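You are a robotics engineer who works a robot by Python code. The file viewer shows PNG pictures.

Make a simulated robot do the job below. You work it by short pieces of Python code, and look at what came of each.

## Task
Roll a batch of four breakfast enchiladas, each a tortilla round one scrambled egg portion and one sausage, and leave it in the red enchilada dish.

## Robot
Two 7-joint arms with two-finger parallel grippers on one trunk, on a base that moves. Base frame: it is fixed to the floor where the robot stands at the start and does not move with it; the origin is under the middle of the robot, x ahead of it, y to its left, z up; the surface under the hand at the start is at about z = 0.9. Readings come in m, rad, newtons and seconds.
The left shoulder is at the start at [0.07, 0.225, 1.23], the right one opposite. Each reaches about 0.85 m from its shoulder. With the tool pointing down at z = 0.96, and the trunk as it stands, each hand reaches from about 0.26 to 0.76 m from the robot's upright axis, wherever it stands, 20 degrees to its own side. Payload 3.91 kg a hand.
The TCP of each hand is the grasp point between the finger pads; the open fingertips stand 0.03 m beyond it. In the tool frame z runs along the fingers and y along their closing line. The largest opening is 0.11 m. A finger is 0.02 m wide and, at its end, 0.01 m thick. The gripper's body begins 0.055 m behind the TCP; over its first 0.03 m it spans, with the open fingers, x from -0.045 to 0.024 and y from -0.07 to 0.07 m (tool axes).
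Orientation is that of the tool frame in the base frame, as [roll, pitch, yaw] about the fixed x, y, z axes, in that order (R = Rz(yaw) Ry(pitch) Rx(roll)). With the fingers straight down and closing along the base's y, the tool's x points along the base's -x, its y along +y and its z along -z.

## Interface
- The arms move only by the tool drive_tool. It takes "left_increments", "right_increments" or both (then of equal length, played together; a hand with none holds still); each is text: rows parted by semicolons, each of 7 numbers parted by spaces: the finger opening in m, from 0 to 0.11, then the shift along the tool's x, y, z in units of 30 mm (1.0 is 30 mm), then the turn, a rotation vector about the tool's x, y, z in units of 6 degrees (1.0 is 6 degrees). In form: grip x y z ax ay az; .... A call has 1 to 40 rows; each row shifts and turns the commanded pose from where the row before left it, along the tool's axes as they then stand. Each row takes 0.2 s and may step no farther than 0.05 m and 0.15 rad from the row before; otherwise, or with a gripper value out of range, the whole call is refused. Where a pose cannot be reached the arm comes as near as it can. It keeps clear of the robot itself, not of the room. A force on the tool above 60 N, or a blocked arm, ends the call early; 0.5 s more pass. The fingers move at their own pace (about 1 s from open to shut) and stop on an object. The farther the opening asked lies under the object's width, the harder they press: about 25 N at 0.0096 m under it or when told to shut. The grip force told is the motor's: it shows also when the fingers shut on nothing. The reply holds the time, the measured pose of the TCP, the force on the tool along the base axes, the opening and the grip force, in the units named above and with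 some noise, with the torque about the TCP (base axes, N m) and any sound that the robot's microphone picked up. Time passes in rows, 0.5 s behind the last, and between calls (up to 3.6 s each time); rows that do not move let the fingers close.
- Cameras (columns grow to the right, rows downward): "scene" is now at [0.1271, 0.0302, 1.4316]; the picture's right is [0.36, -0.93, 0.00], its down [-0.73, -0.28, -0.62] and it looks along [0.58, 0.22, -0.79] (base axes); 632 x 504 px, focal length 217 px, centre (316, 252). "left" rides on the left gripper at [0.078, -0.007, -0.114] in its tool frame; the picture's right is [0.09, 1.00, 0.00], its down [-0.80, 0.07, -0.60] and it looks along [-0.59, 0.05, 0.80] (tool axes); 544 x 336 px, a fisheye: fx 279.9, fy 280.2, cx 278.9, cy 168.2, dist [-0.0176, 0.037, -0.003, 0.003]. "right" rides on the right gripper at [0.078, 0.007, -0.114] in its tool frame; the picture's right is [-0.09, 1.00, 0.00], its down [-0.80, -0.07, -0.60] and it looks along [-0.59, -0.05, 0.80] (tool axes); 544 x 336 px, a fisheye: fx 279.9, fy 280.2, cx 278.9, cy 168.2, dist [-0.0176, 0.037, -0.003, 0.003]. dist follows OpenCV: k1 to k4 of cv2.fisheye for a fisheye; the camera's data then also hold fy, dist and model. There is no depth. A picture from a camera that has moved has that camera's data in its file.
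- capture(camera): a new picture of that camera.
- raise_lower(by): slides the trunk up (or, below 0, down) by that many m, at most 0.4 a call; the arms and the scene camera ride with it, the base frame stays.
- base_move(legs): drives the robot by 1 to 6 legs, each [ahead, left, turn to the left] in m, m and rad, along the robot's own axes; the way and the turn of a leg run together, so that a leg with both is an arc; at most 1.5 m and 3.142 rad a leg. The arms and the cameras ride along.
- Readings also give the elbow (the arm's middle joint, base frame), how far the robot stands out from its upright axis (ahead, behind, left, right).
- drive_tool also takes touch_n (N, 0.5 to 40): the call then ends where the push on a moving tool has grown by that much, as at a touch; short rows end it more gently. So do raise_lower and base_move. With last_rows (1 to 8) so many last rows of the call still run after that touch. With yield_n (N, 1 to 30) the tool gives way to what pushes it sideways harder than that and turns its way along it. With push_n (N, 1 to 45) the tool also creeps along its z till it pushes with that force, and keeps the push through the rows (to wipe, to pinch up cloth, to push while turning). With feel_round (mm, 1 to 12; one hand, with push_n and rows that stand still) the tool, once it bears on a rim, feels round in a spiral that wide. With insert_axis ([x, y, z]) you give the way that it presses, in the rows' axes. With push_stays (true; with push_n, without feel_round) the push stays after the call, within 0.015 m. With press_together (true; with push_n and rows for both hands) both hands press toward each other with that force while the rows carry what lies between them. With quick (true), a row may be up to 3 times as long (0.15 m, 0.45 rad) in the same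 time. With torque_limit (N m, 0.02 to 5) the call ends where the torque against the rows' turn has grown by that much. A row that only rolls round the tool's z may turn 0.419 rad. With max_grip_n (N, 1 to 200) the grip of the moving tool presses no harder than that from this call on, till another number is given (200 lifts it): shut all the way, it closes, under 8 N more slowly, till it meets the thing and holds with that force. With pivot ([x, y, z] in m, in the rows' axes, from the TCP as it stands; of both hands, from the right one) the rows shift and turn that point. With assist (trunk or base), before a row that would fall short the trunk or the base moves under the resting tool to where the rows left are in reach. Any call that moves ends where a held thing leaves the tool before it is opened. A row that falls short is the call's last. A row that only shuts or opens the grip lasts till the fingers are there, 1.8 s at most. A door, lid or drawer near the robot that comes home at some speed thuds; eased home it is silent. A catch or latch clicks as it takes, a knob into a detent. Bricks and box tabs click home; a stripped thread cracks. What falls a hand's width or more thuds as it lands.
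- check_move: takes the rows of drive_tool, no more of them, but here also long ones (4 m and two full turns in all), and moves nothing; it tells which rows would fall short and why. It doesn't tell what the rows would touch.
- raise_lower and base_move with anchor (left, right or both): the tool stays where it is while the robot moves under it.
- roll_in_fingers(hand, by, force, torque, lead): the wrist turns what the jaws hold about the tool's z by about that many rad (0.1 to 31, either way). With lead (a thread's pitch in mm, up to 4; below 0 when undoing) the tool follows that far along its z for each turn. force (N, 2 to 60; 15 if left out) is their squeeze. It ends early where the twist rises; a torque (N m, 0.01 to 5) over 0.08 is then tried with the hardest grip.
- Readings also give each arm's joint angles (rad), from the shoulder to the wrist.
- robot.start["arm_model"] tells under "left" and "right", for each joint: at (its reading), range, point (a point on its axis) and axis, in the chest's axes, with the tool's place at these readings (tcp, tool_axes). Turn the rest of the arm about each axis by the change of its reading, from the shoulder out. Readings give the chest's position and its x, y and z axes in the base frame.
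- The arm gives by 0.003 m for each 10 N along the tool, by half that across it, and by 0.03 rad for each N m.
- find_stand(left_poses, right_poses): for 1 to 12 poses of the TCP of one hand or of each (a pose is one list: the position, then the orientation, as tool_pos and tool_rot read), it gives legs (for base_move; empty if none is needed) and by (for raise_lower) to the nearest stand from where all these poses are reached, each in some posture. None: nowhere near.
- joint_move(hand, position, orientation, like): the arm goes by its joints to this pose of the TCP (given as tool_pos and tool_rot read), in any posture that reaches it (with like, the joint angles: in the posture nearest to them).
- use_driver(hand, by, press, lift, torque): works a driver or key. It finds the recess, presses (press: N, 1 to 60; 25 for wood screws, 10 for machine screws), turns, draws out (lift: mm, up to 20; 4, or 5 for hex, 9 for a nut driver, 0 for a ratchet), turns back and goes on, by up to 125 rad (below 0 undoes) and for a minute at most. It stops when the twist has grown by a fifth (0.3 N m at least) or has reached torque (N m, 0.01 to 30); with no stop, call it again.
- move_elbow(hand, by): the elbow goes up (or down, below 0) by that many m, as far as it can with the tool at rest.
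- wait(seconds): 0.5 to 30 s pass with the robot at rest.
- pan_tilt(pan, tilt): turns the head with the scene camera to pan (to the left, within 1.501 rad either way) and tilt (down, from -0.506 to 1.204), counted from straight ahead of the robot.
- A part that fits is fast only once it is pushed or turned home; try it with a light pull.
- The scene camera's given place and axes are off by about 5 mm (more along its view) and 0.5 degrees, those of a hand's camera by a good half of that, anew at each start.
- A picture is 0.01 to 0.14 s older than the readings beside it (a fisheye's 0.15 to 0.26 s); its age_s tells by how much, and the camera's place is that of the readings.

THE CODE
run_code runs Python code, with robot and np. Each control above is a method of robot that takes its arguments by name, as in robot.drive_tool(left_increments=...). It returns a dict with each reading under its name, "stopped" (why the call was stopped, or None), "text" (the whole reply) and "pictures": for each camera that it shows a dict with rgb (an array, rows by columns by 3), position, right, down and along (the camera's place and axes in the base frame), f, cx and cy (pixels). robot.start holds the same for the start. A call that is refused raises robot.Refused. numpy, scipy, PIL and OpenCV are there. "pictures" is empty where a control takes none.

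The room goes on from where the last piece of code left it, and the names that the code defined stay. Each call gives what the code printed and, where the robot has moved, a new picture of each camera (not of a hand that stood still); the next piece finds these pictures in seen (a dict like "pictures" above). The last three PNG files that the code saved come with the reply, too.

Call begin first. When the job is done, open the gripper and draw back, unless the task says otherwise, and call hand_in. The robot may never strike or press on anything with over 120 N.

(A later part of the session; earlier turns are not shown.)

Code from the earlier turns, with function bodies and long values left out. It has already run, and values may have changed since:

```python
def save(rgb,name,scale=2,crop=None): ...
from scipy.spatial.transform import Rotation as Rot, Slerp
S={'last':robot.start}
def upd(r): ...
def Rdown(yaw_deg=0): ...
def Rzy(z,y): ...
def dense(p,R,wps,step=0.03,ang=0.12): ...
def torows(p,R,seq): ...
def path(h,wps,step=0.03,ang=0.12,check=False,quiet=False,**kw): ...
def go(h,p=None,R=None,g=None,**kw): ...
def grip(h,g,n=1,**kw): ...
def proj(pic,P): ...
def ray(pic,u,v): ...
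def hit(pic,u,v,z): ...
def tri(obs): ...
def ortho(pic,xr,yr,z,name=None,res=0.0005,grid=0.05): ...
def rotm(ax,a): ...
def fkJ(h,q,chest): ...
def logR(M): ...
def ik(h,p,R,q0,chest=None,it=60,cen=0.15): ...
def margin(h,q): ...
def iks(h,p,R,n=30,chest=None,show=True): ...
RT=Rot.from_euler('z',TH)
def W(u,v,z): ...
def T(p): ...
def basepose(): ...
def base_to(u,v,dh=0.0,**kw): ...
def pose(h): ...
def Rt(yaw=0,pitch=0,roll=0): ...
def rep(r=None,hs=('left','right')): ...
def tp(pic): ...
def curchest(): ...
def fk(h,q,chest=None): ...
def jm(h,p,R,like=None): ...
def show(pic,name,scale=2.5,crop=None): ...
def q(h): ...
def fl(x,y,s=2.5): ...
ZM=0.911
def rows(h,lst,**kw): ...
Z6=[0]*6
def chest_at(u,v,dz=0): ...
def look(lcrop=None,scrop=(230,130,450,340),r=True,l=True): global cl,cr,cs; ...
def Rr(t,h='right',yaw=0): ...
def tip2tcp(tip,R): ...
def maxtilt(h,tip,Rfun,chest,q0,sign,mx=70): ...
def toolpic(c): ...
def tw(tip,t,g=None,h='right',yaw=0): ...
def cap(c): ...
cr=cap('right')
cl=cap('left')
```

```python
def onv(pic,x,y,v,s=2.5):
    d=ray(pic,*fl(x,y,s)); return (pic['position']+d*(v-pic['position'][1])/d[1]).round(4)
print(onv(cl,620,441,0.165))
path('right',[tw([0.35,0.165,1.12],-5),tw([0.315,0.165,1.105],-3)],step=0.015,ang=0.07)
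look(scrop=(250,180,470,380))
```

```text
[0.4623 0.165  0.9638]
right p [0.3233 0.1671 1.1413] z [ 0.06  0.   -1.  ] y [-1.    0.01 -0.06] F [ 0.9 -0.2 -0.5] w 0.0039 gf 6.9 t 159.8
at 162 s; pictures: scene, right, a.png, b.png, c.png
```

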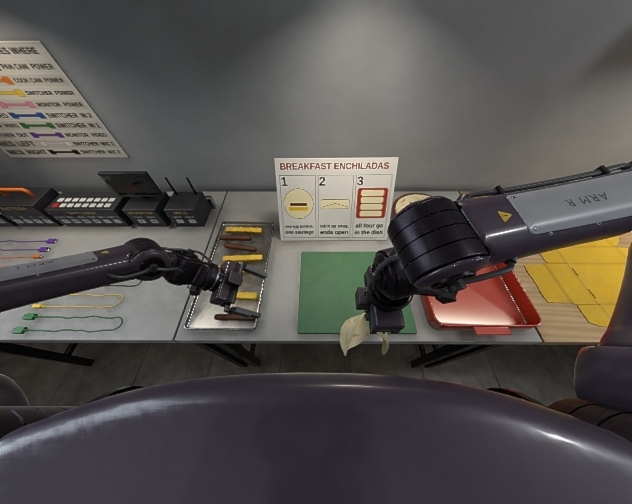

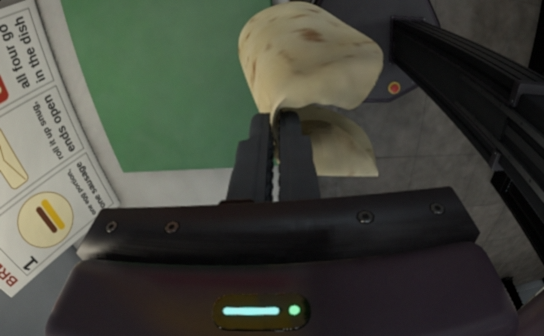

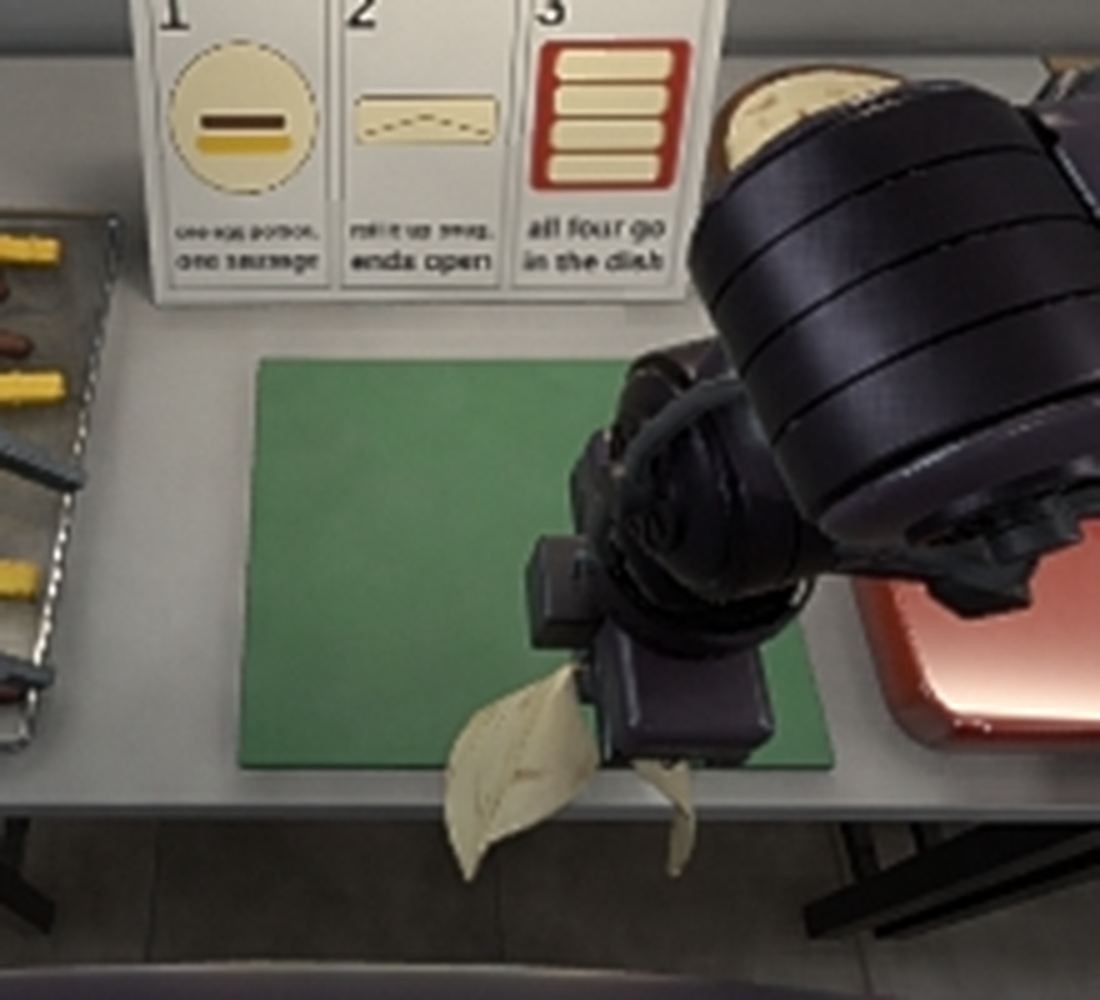

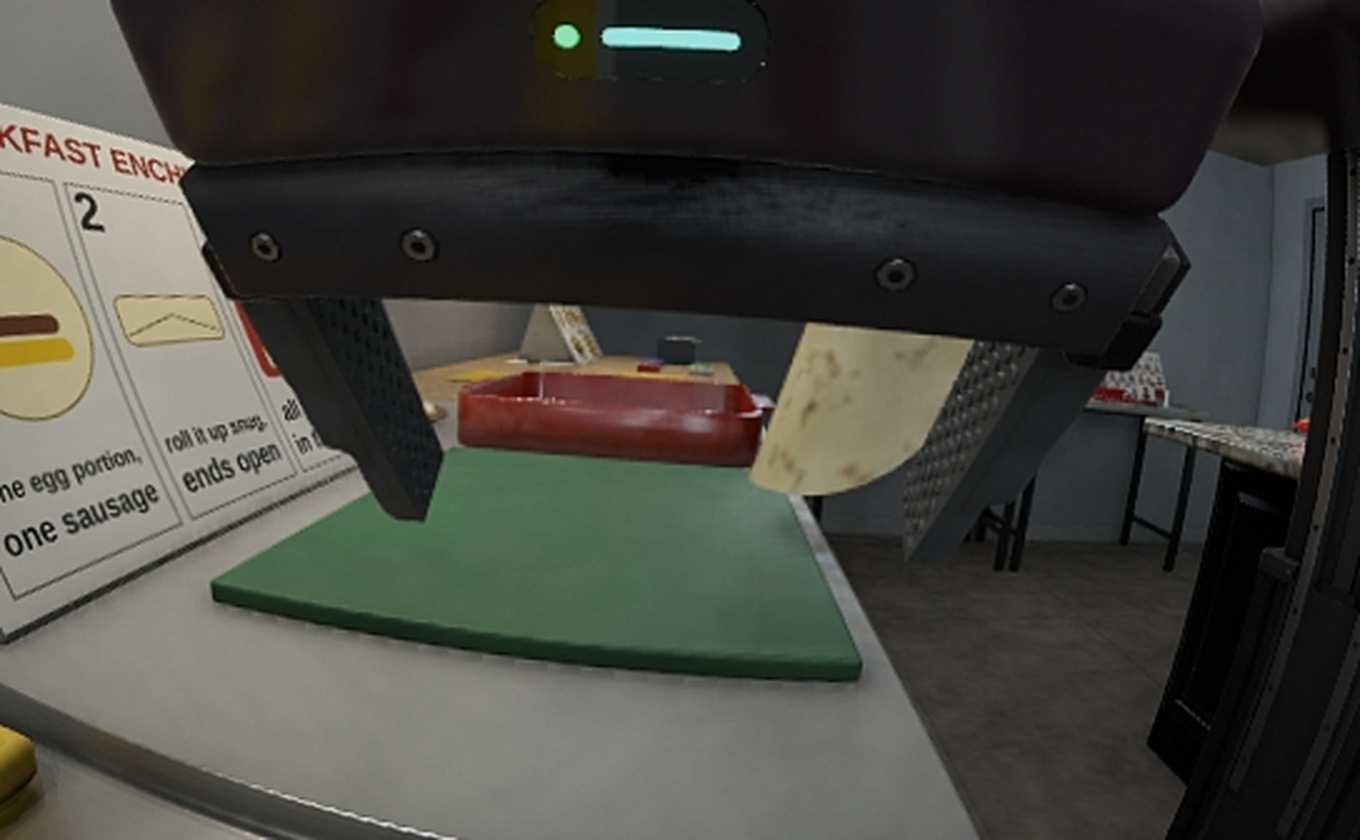

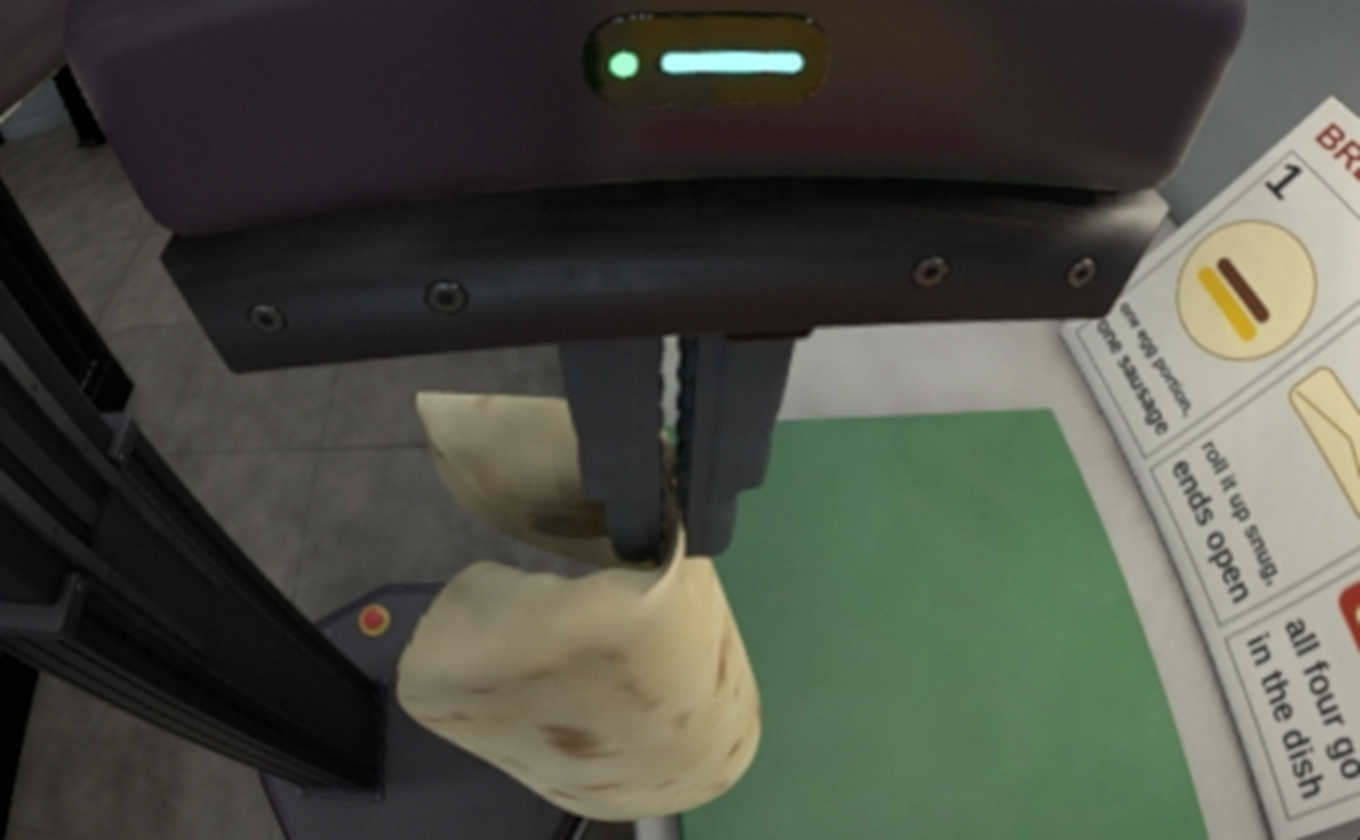

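```python
print(onv(cl,750,481,0.165))
base_to(-0.03,0.28)
path('right',[tw([0.262,0.165,1.06],-3),tw([0.31,0.165,1.05],0),tw([0.36,0.165,1.035],0)],step=0.012,ang=0.07)
look(scrop=(250,160,470,360))
```

```text
[0.3788 0.165  0.9438]
base [-0.0329  0.2826  0.004 ] None
right p [0.364  0.1651 1.0628] z [-0. -0. -1.] y [-1.  0.  0.] F [ 0.  -0.4 -0.8] w 0.0039 gf 7.7 t 171.3
at 173 s; pictures: scene, right, left, a.png, b.png, c.png
```

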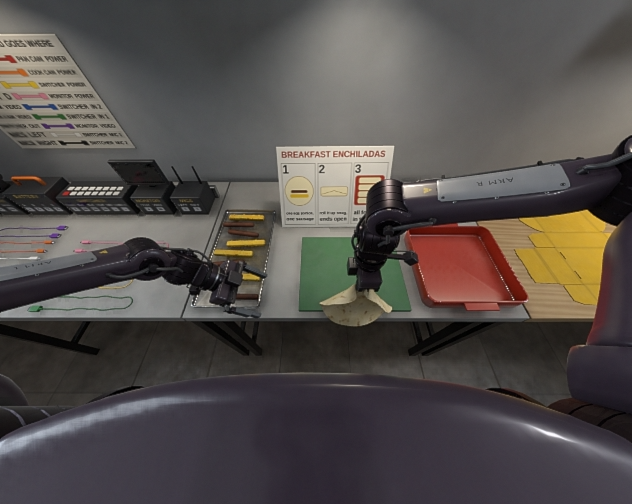

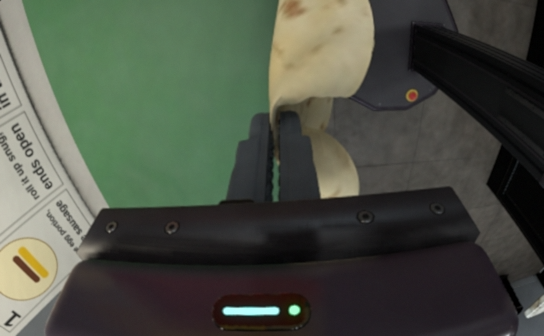

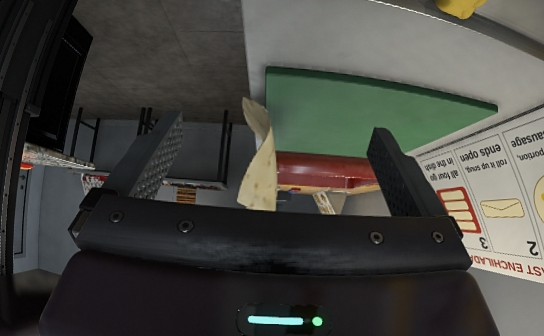

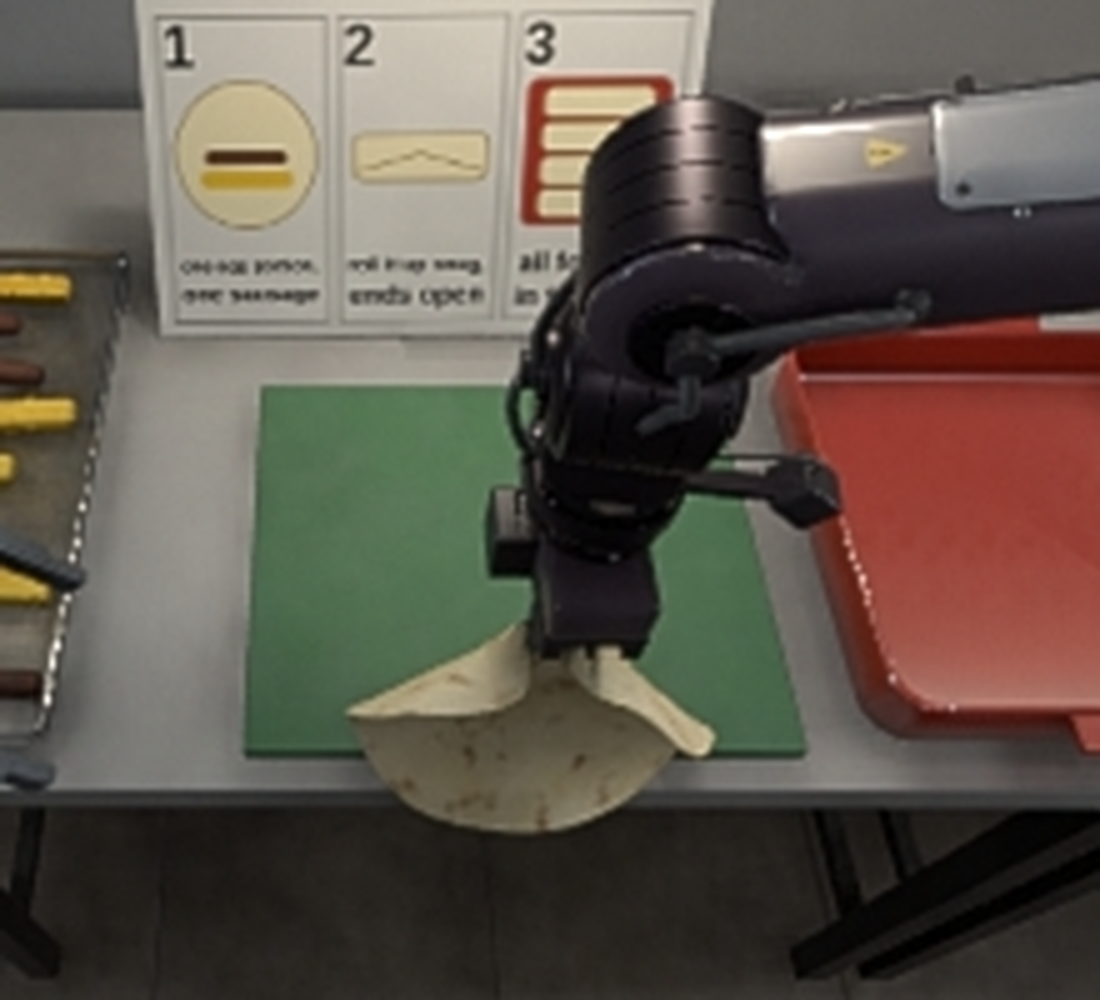

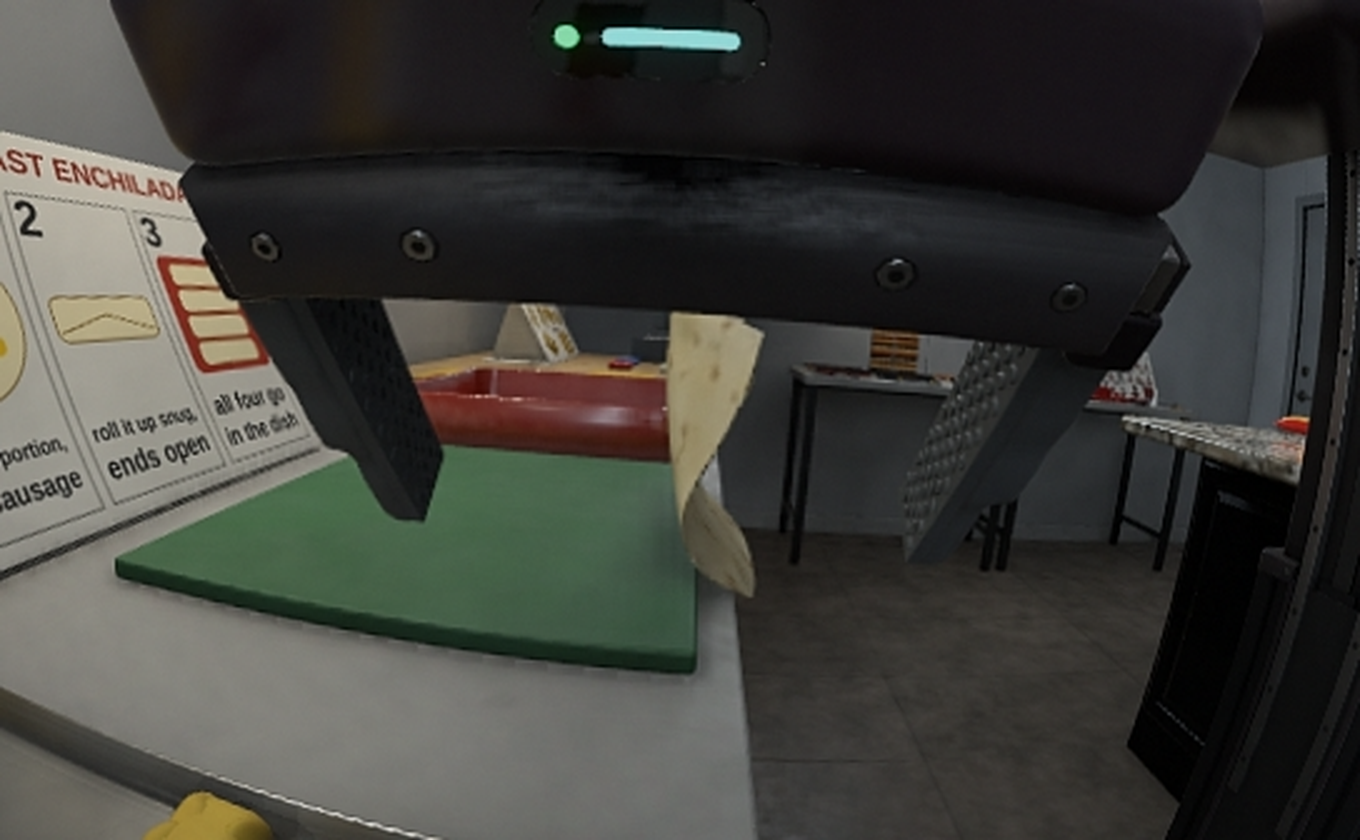

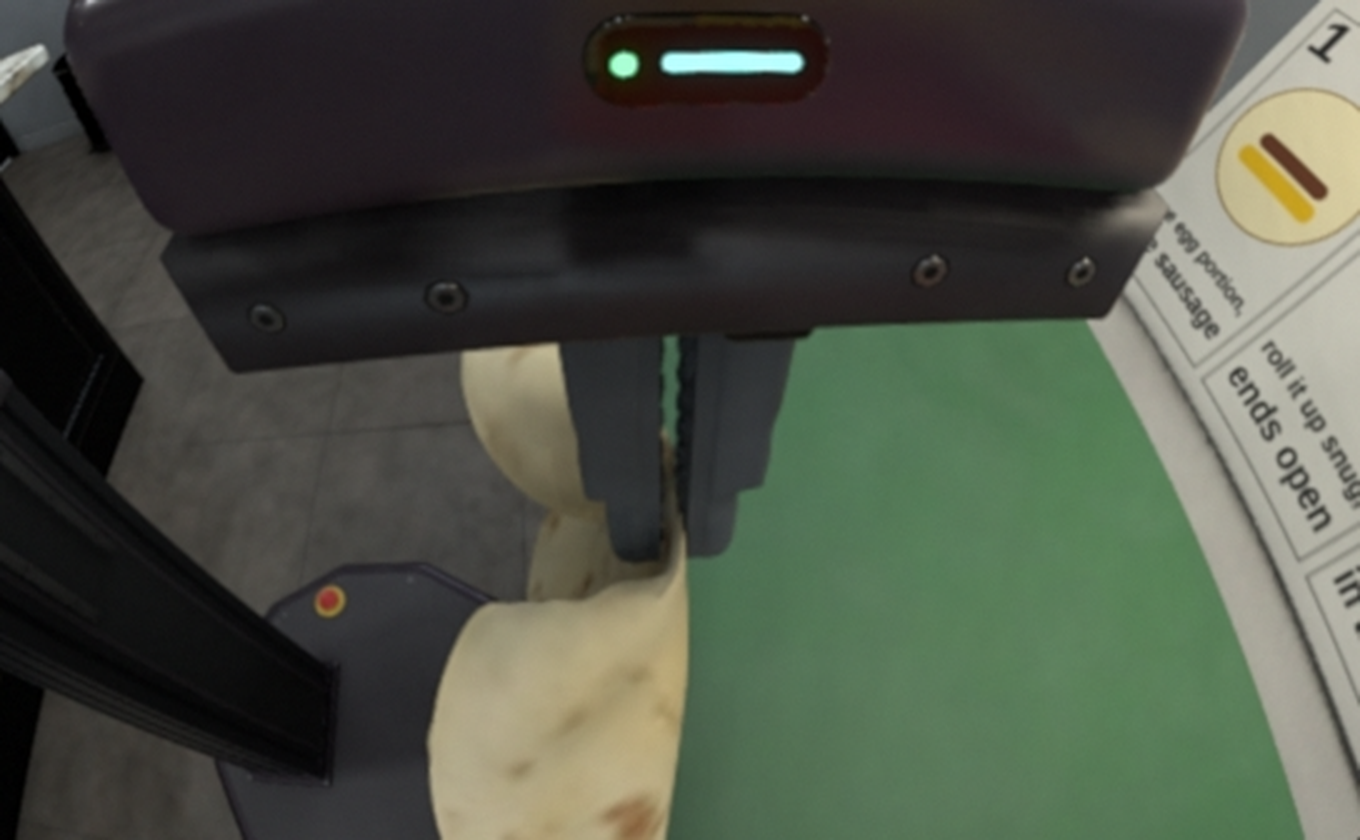

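```python
go('left',[0.40,0.43,1.0],Rt(-90,38),0.11)
path('right',[tw([0.42,0.165,0.99],10),tw([0.465,0.165,0.945],20)],step=0.012,ang=0.07)
look(scrop=(250,160,470,360))
```

```text
left p [0.4007 0.4285 0.9991] z [-0.   -0.62 -0.79] y [ 1.   -0.01  0.  ] F [ 0.1  0.5 -0.3] w 0.11 gf 0.1 t 178.7
right p [0.4763 0.1661 0.9743] z [-0.35  0.01 -0.94] y [-0.94 -0.    0.35] F [-0.4  0.5 -1. ] w 0.0033 gf 7.7 t 182.0
at 184 s; pictures: scene, right, left, a.png, b.png, c.png
```

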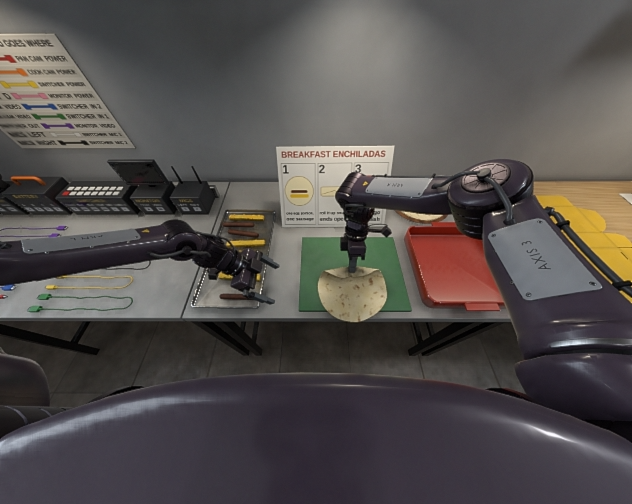

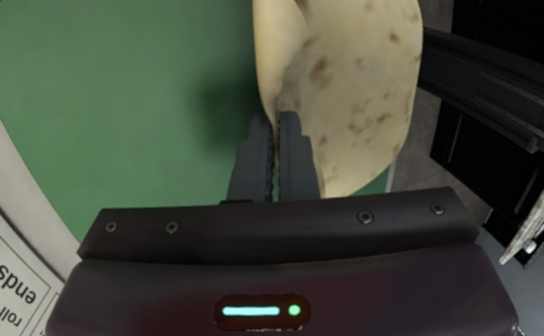

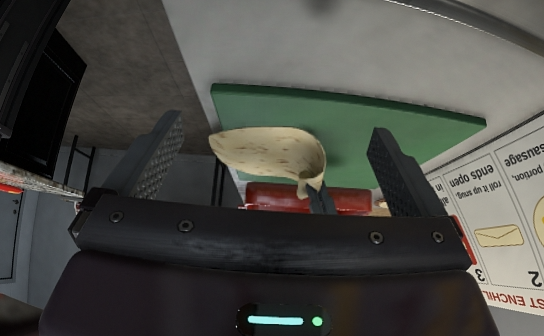

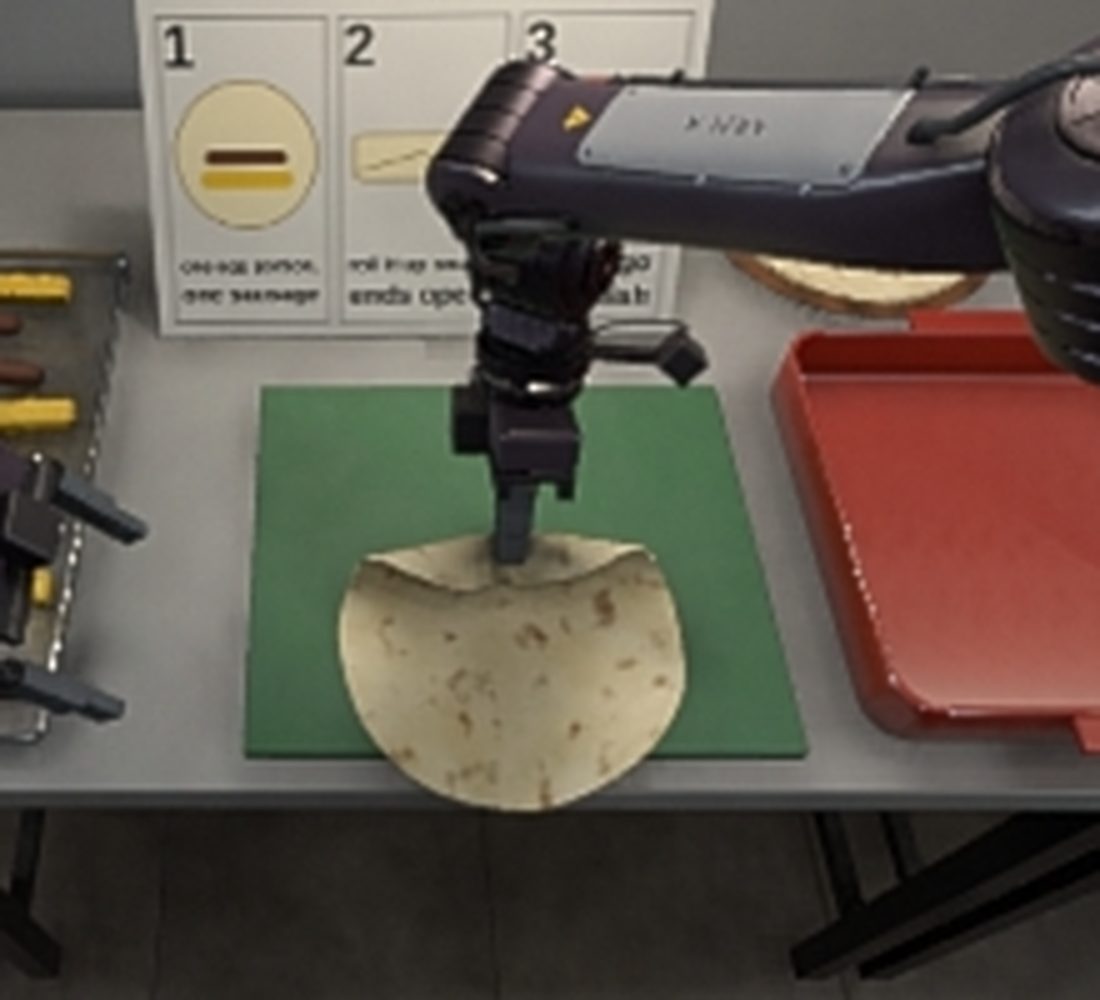

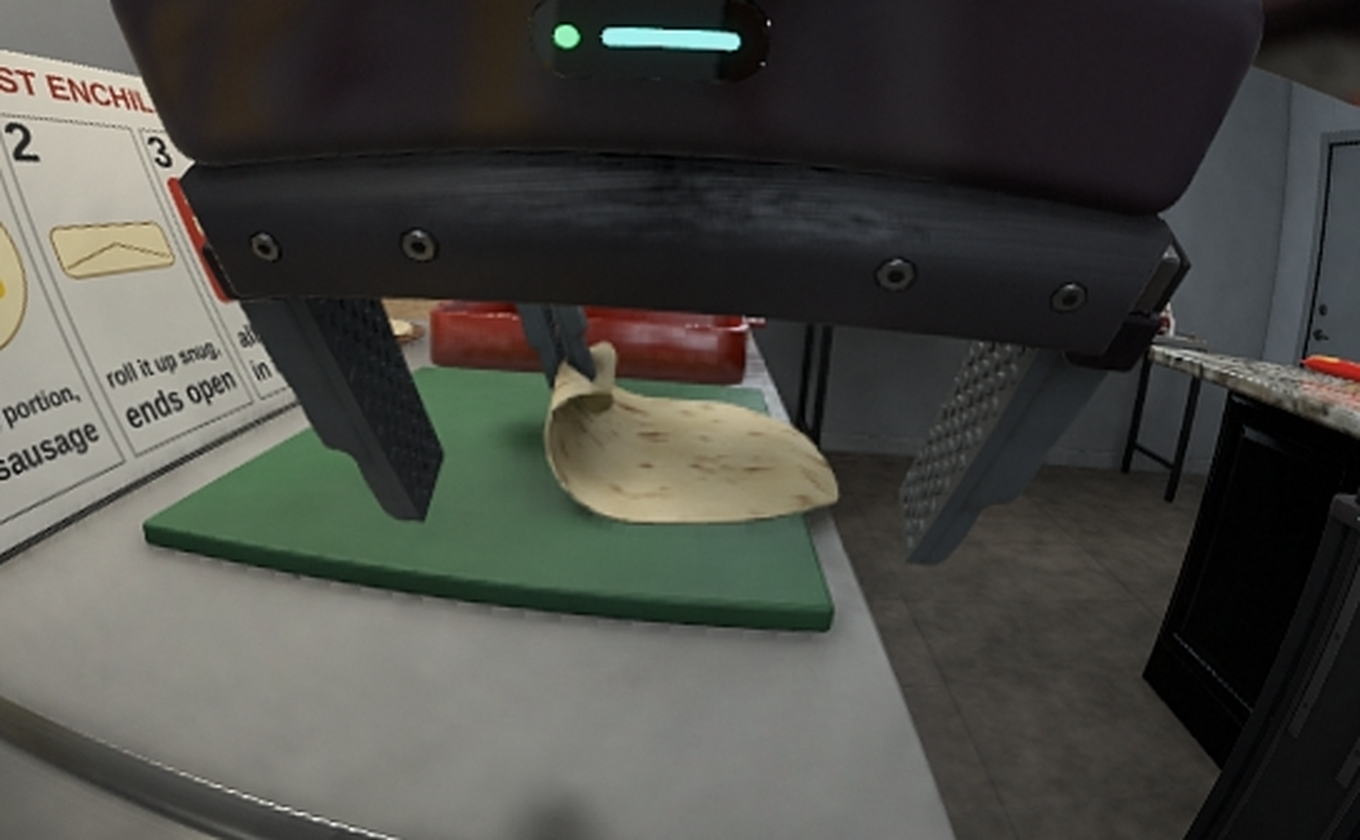

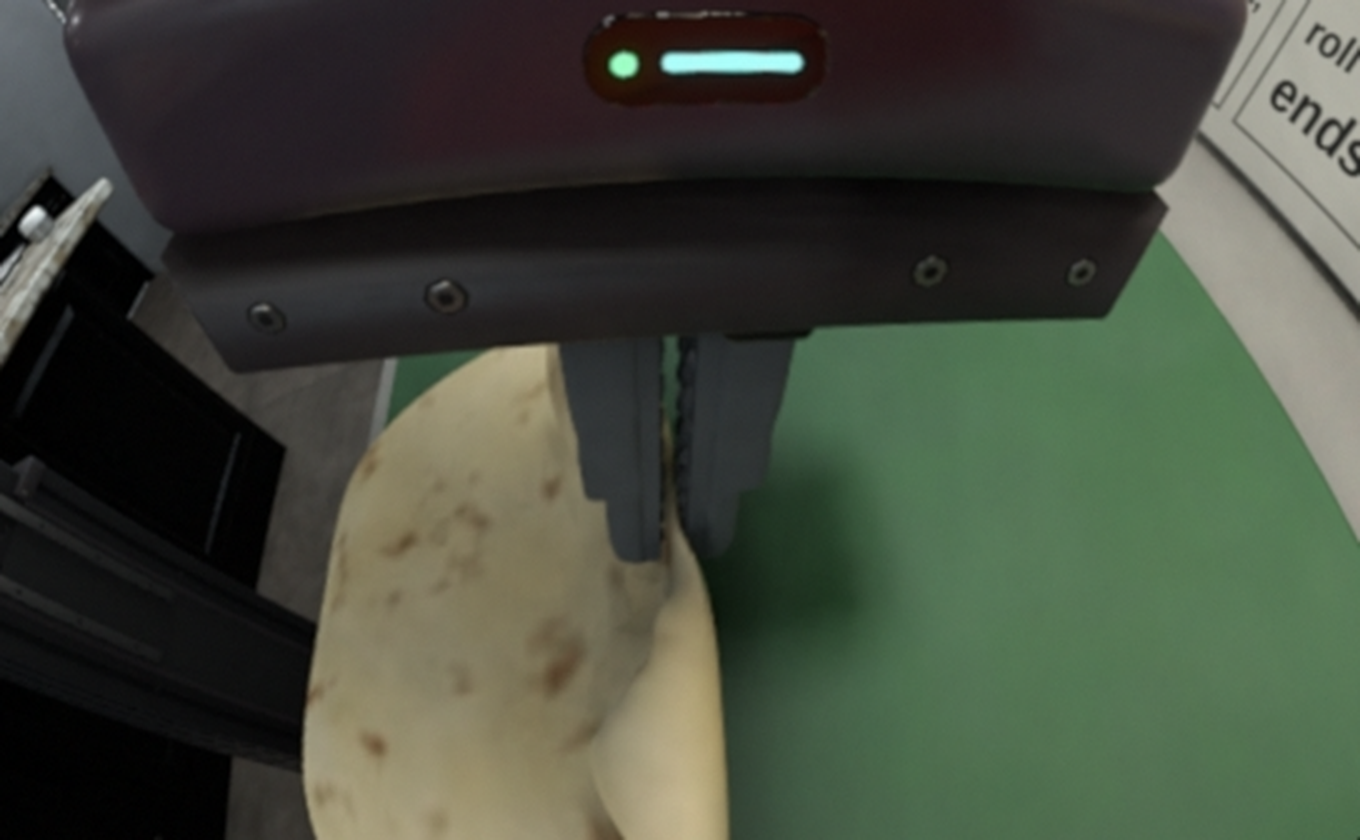

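```python
path('right',[tw([0.485,0.165,0.935],25),tw([0.497,0.165,0.924],28)],step=0.006,ang=0.07)
cl=cap('left'); show(cl,'d.png',4,(160,100,420,260))
path('right',[tw([0.497,0.165,0.924],28,0.012),tw([0.498,0.165,0.926],28,0.025),tw([0.499,0.165,0.928],28,0.03),tw([0.499,0.165,0.928],28,0.03),tw([0.525,0.165,0.97],20,0.03),tw([0.50,0.165,1.03],0,0.05)],step=0.012)
look(scrop=(250,160,470,360),r=False)
```

```text
right p [0.4971 0.1647 0.9613] z [-0.42 -0.   -0.91] y [-0.91 -0.01  0.42] F [-0.   0.9 -0.5] w 0.0033 gf 7.1 t 186.0
right p [0.4982 0.1652 0.96  ] z [-0.43 -0.   -0.9 ] y [-0.9   0.    0.43] F [-0.4  0.2  0.6] w 0.0123 gf 0.1 t 187.8
at 188 s; pictures: scene, right, d.png, a.png, b.png
```

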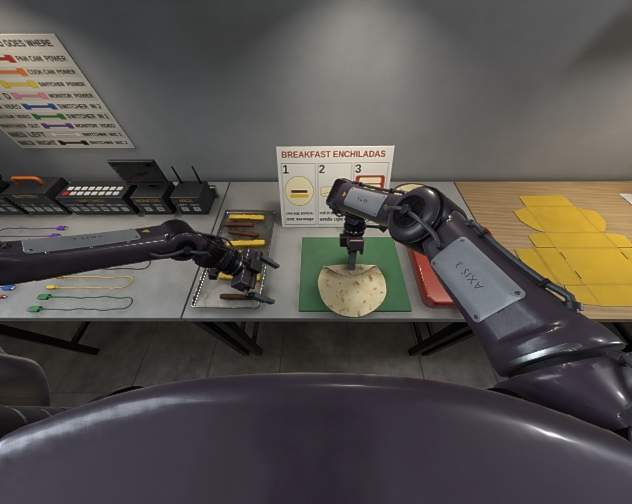

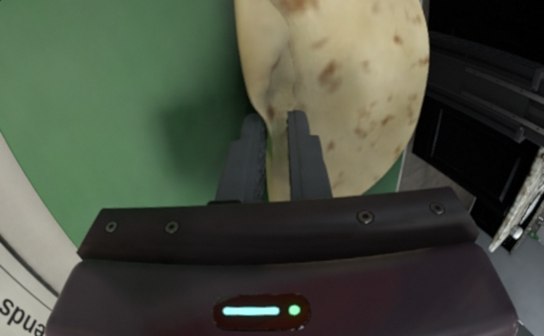

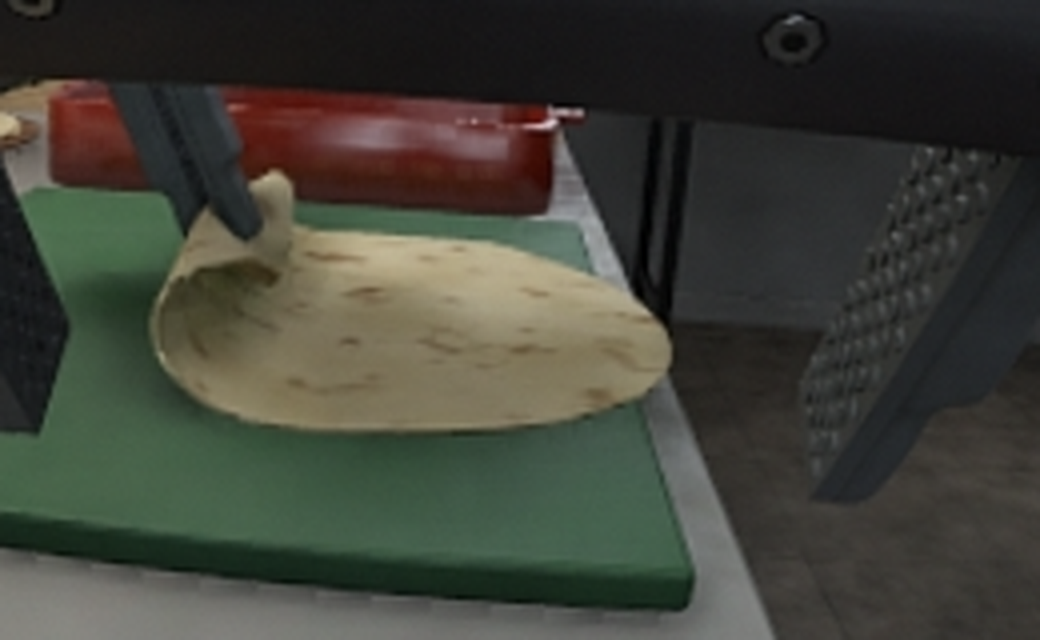

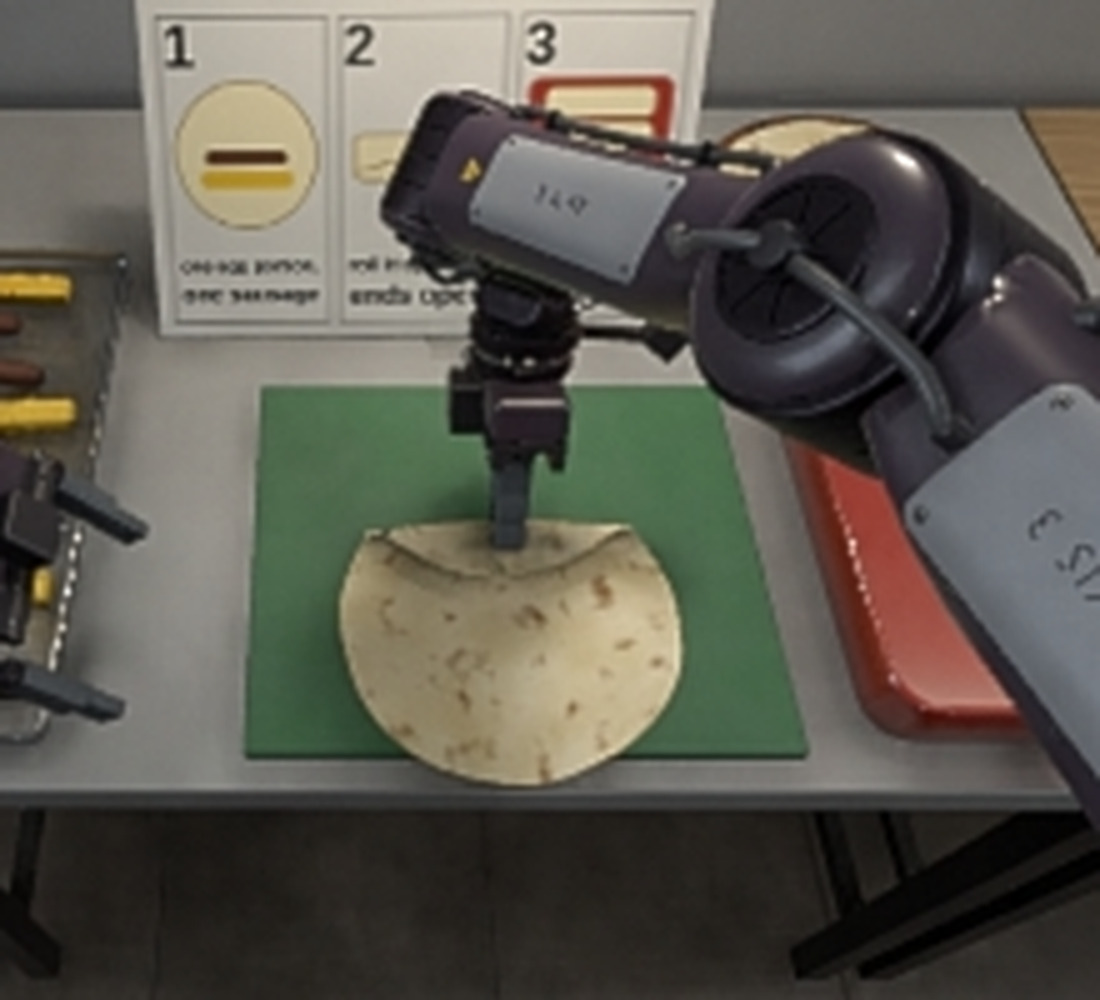

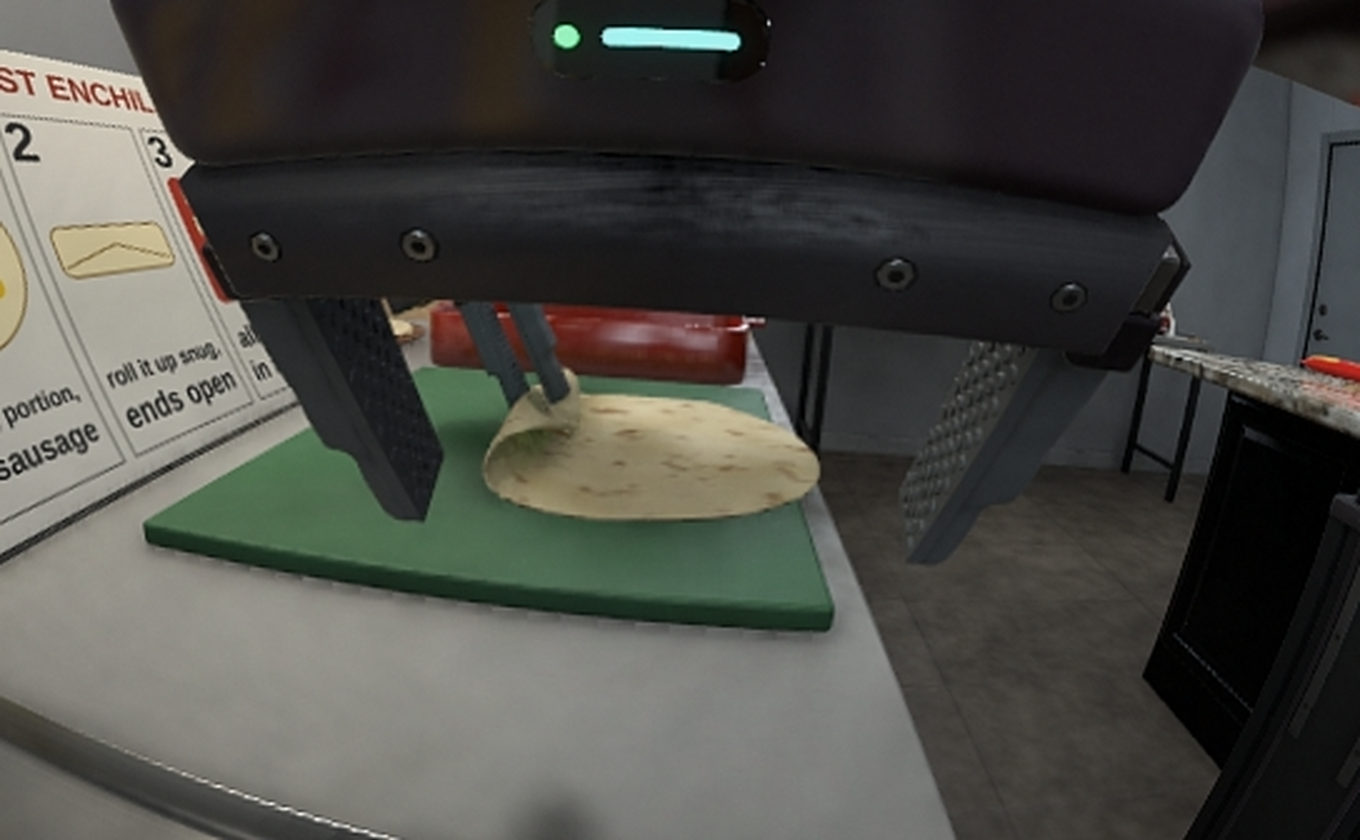

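```python
print(S['last'].keys())
def extra(r):
    known=('clock','left_','right_','trunk','robot x','stands','chest','head pan','left joints','right joints')
    for l in r['text'].split('\n'):
        if not l.startswith(known): print('   >>',l)
_rep=rep
def rep(r=None,hs=('left','right')):
    r=r or S['last']
    for h in hs:
        if h+'_tool_pos' in r:
            RR=(RT.inv()*Rot.from_euler('xyz',r[h+'_tool_rot'])); R=RR.as_matrix(); P=T(r[h+'_tool_pos'])
            F=r.get(h+'_mean force',r[h+'_force'])
            print(h,'tip',(P+0.03*R[:,2]).round(4),'z',R[:,2].round(2),'y',R[:,1].round(2),'F',T(F).round(1),'w',r[h+'_gripper_width'],'gf',r[h+'_gripper_force'],'t',r['clock'])
    extra(r)
print(q('right'))
path('right',[tw([0.492,0.165,0.94],18,0.028),tw([0.494,0.165,0.955],12,0.03),tw([0.495,0.165,0.99],5,0.03),tw([0.47,0.165,1.04],0,0.05)],step=0.012)
look(scrop=(250,160,470,360),r=False)
```

```text
dict_keys(['stopped', 'text', 'clock', 'left_tool_pos', 'left_tool_rot', 'left_force', 'left_wrist_torque', 'left_gripper_width', 'left_gripper_force', 'left_joint angles', 'left_elbow', 'right_tool_pos', 'right_tool_rot', 'right_force', 'right_wrist_torque', 'right_gripper_width', 'right_gripper_force', 'right_joint angles', 'right_elbow', 'trunk travel left (down, up)', 'robot x, y, heading', 'stands out', 'chest position', 'chest axes', 'head pan, tilt', 'pictures', 'arm_model', "right joints allow a turn about the tool's z of", "left joints allow a turn about the tool's z of", 'stopped in row 17 (left hand)', 'left_mean force', 'right_mean force', 'stopped in row 13 (right hand)', 'right hand out of reach, approached as far as the arm can', 'stopped in row 12 (right hand)'])
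[ 1.445 -0.127 -2.536  0.55  -1.278  1.012  0.675]
right tip [0.4701 0.1649 1.039 ] z [-0.01 -0.   -1.  ] y [-1.   -0.    0.01] F [-0.1  0.2  0. ] w 0.0493 gf 0.1 t 191.3
at 191 s; pictures: scene, right, a.png, b.png
```

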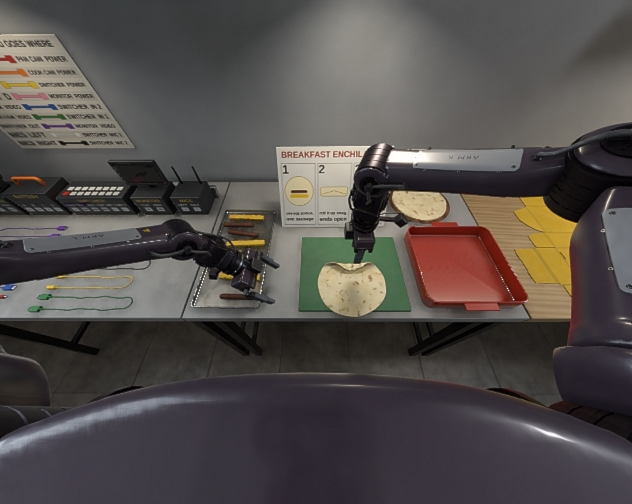

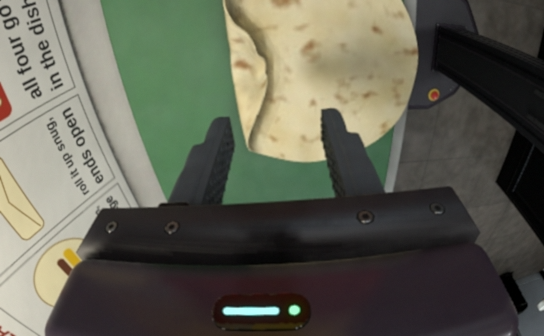

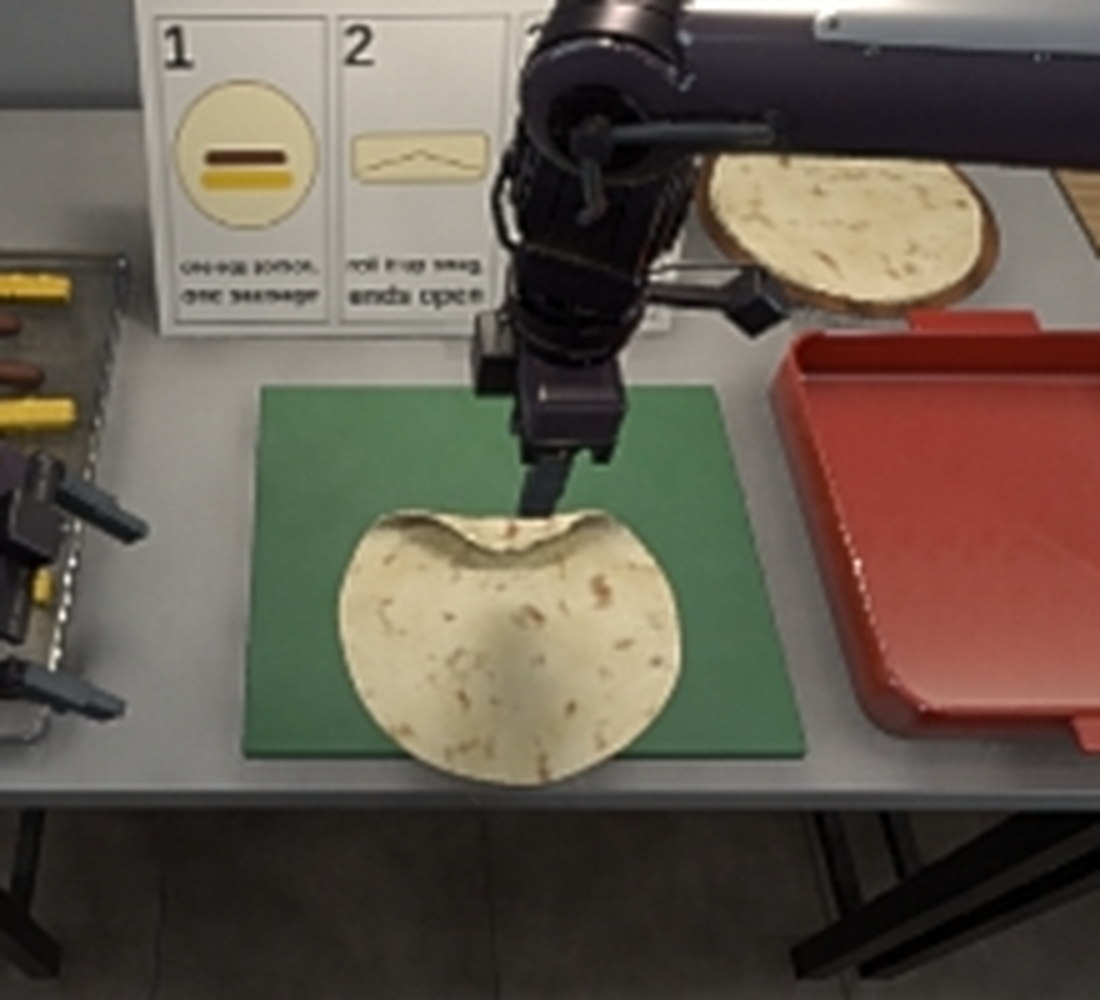

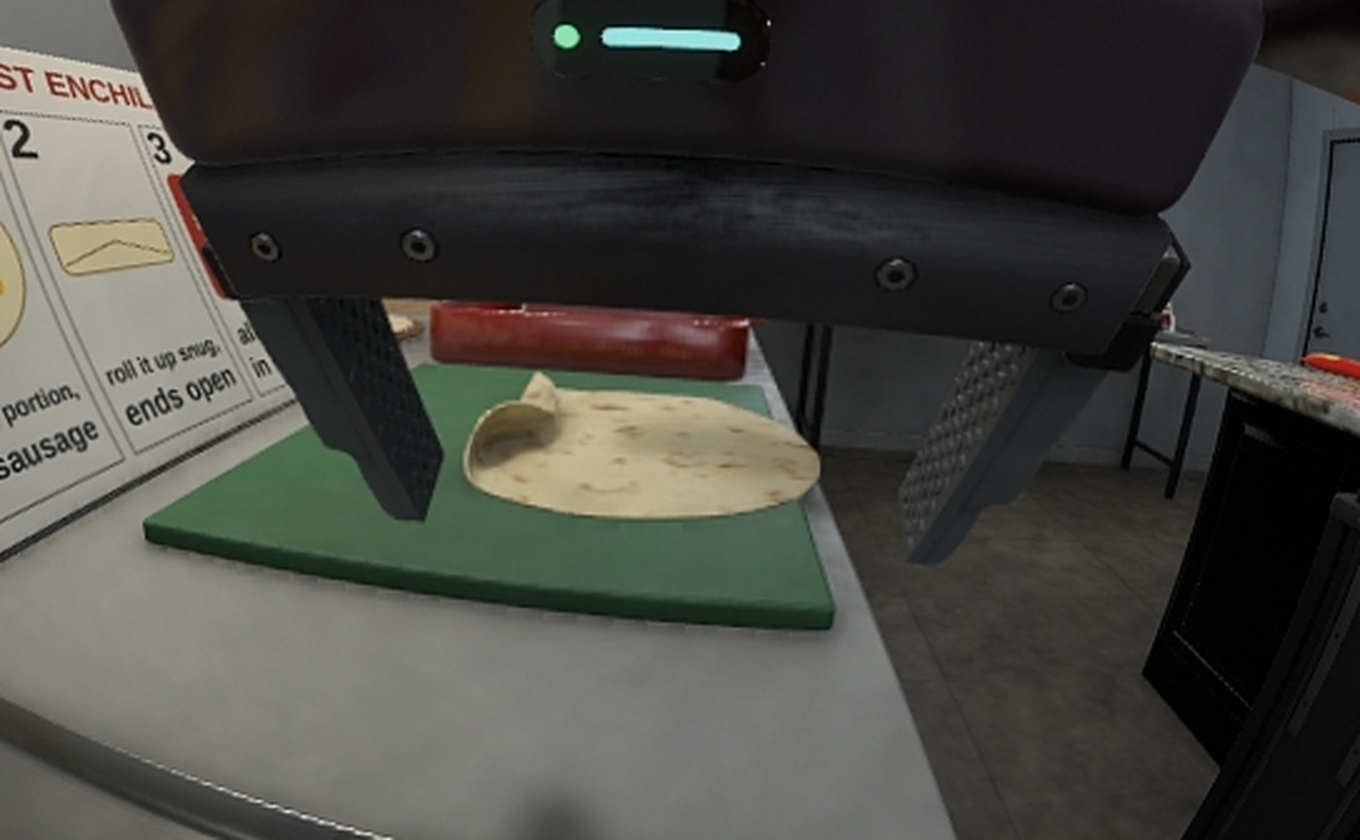

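```python
cr=cap('right'); ortho(cr,(0.28,0.62),(0.02,0.34),ZM+0.002,'a.png',res=0.0004)
go('right',[0.43,0.10,1.06],Rr(0),0.08)
base_to(0.05,0.28)
go('left',[0.47,0.36,0.975],Rt(-90,40),0.11)
robot.wait(seconds=0.5)
cl=cap('left'); show(cl,'b.png',4,(130,100,420,290))
cr=cap('right'); ortho(cr,(0.28,0.62),(0.02,0.34),ZM+0.002,'c.png',res=0.0004)
```

```text
right tip [0.43   0.0993 1.0295] z [ 0.  0. -1.] y [-1. -0. -0.] F [-0.3  0.2 -0.6] w 0.0795 gf 0.0 t 192.5
base [0.0508 0.2779 0.003 ] None
left tip [0.4686 0.3411 0.953 ] z [-0.   -0.64 -0.77] y [ 1. -0.  0.] F [-0.4  0.9  0.2] w 0.11 gf 0.1 t 196.0
at 197 s; pictures: scene, right, left, a.png, b.png, c.png
```

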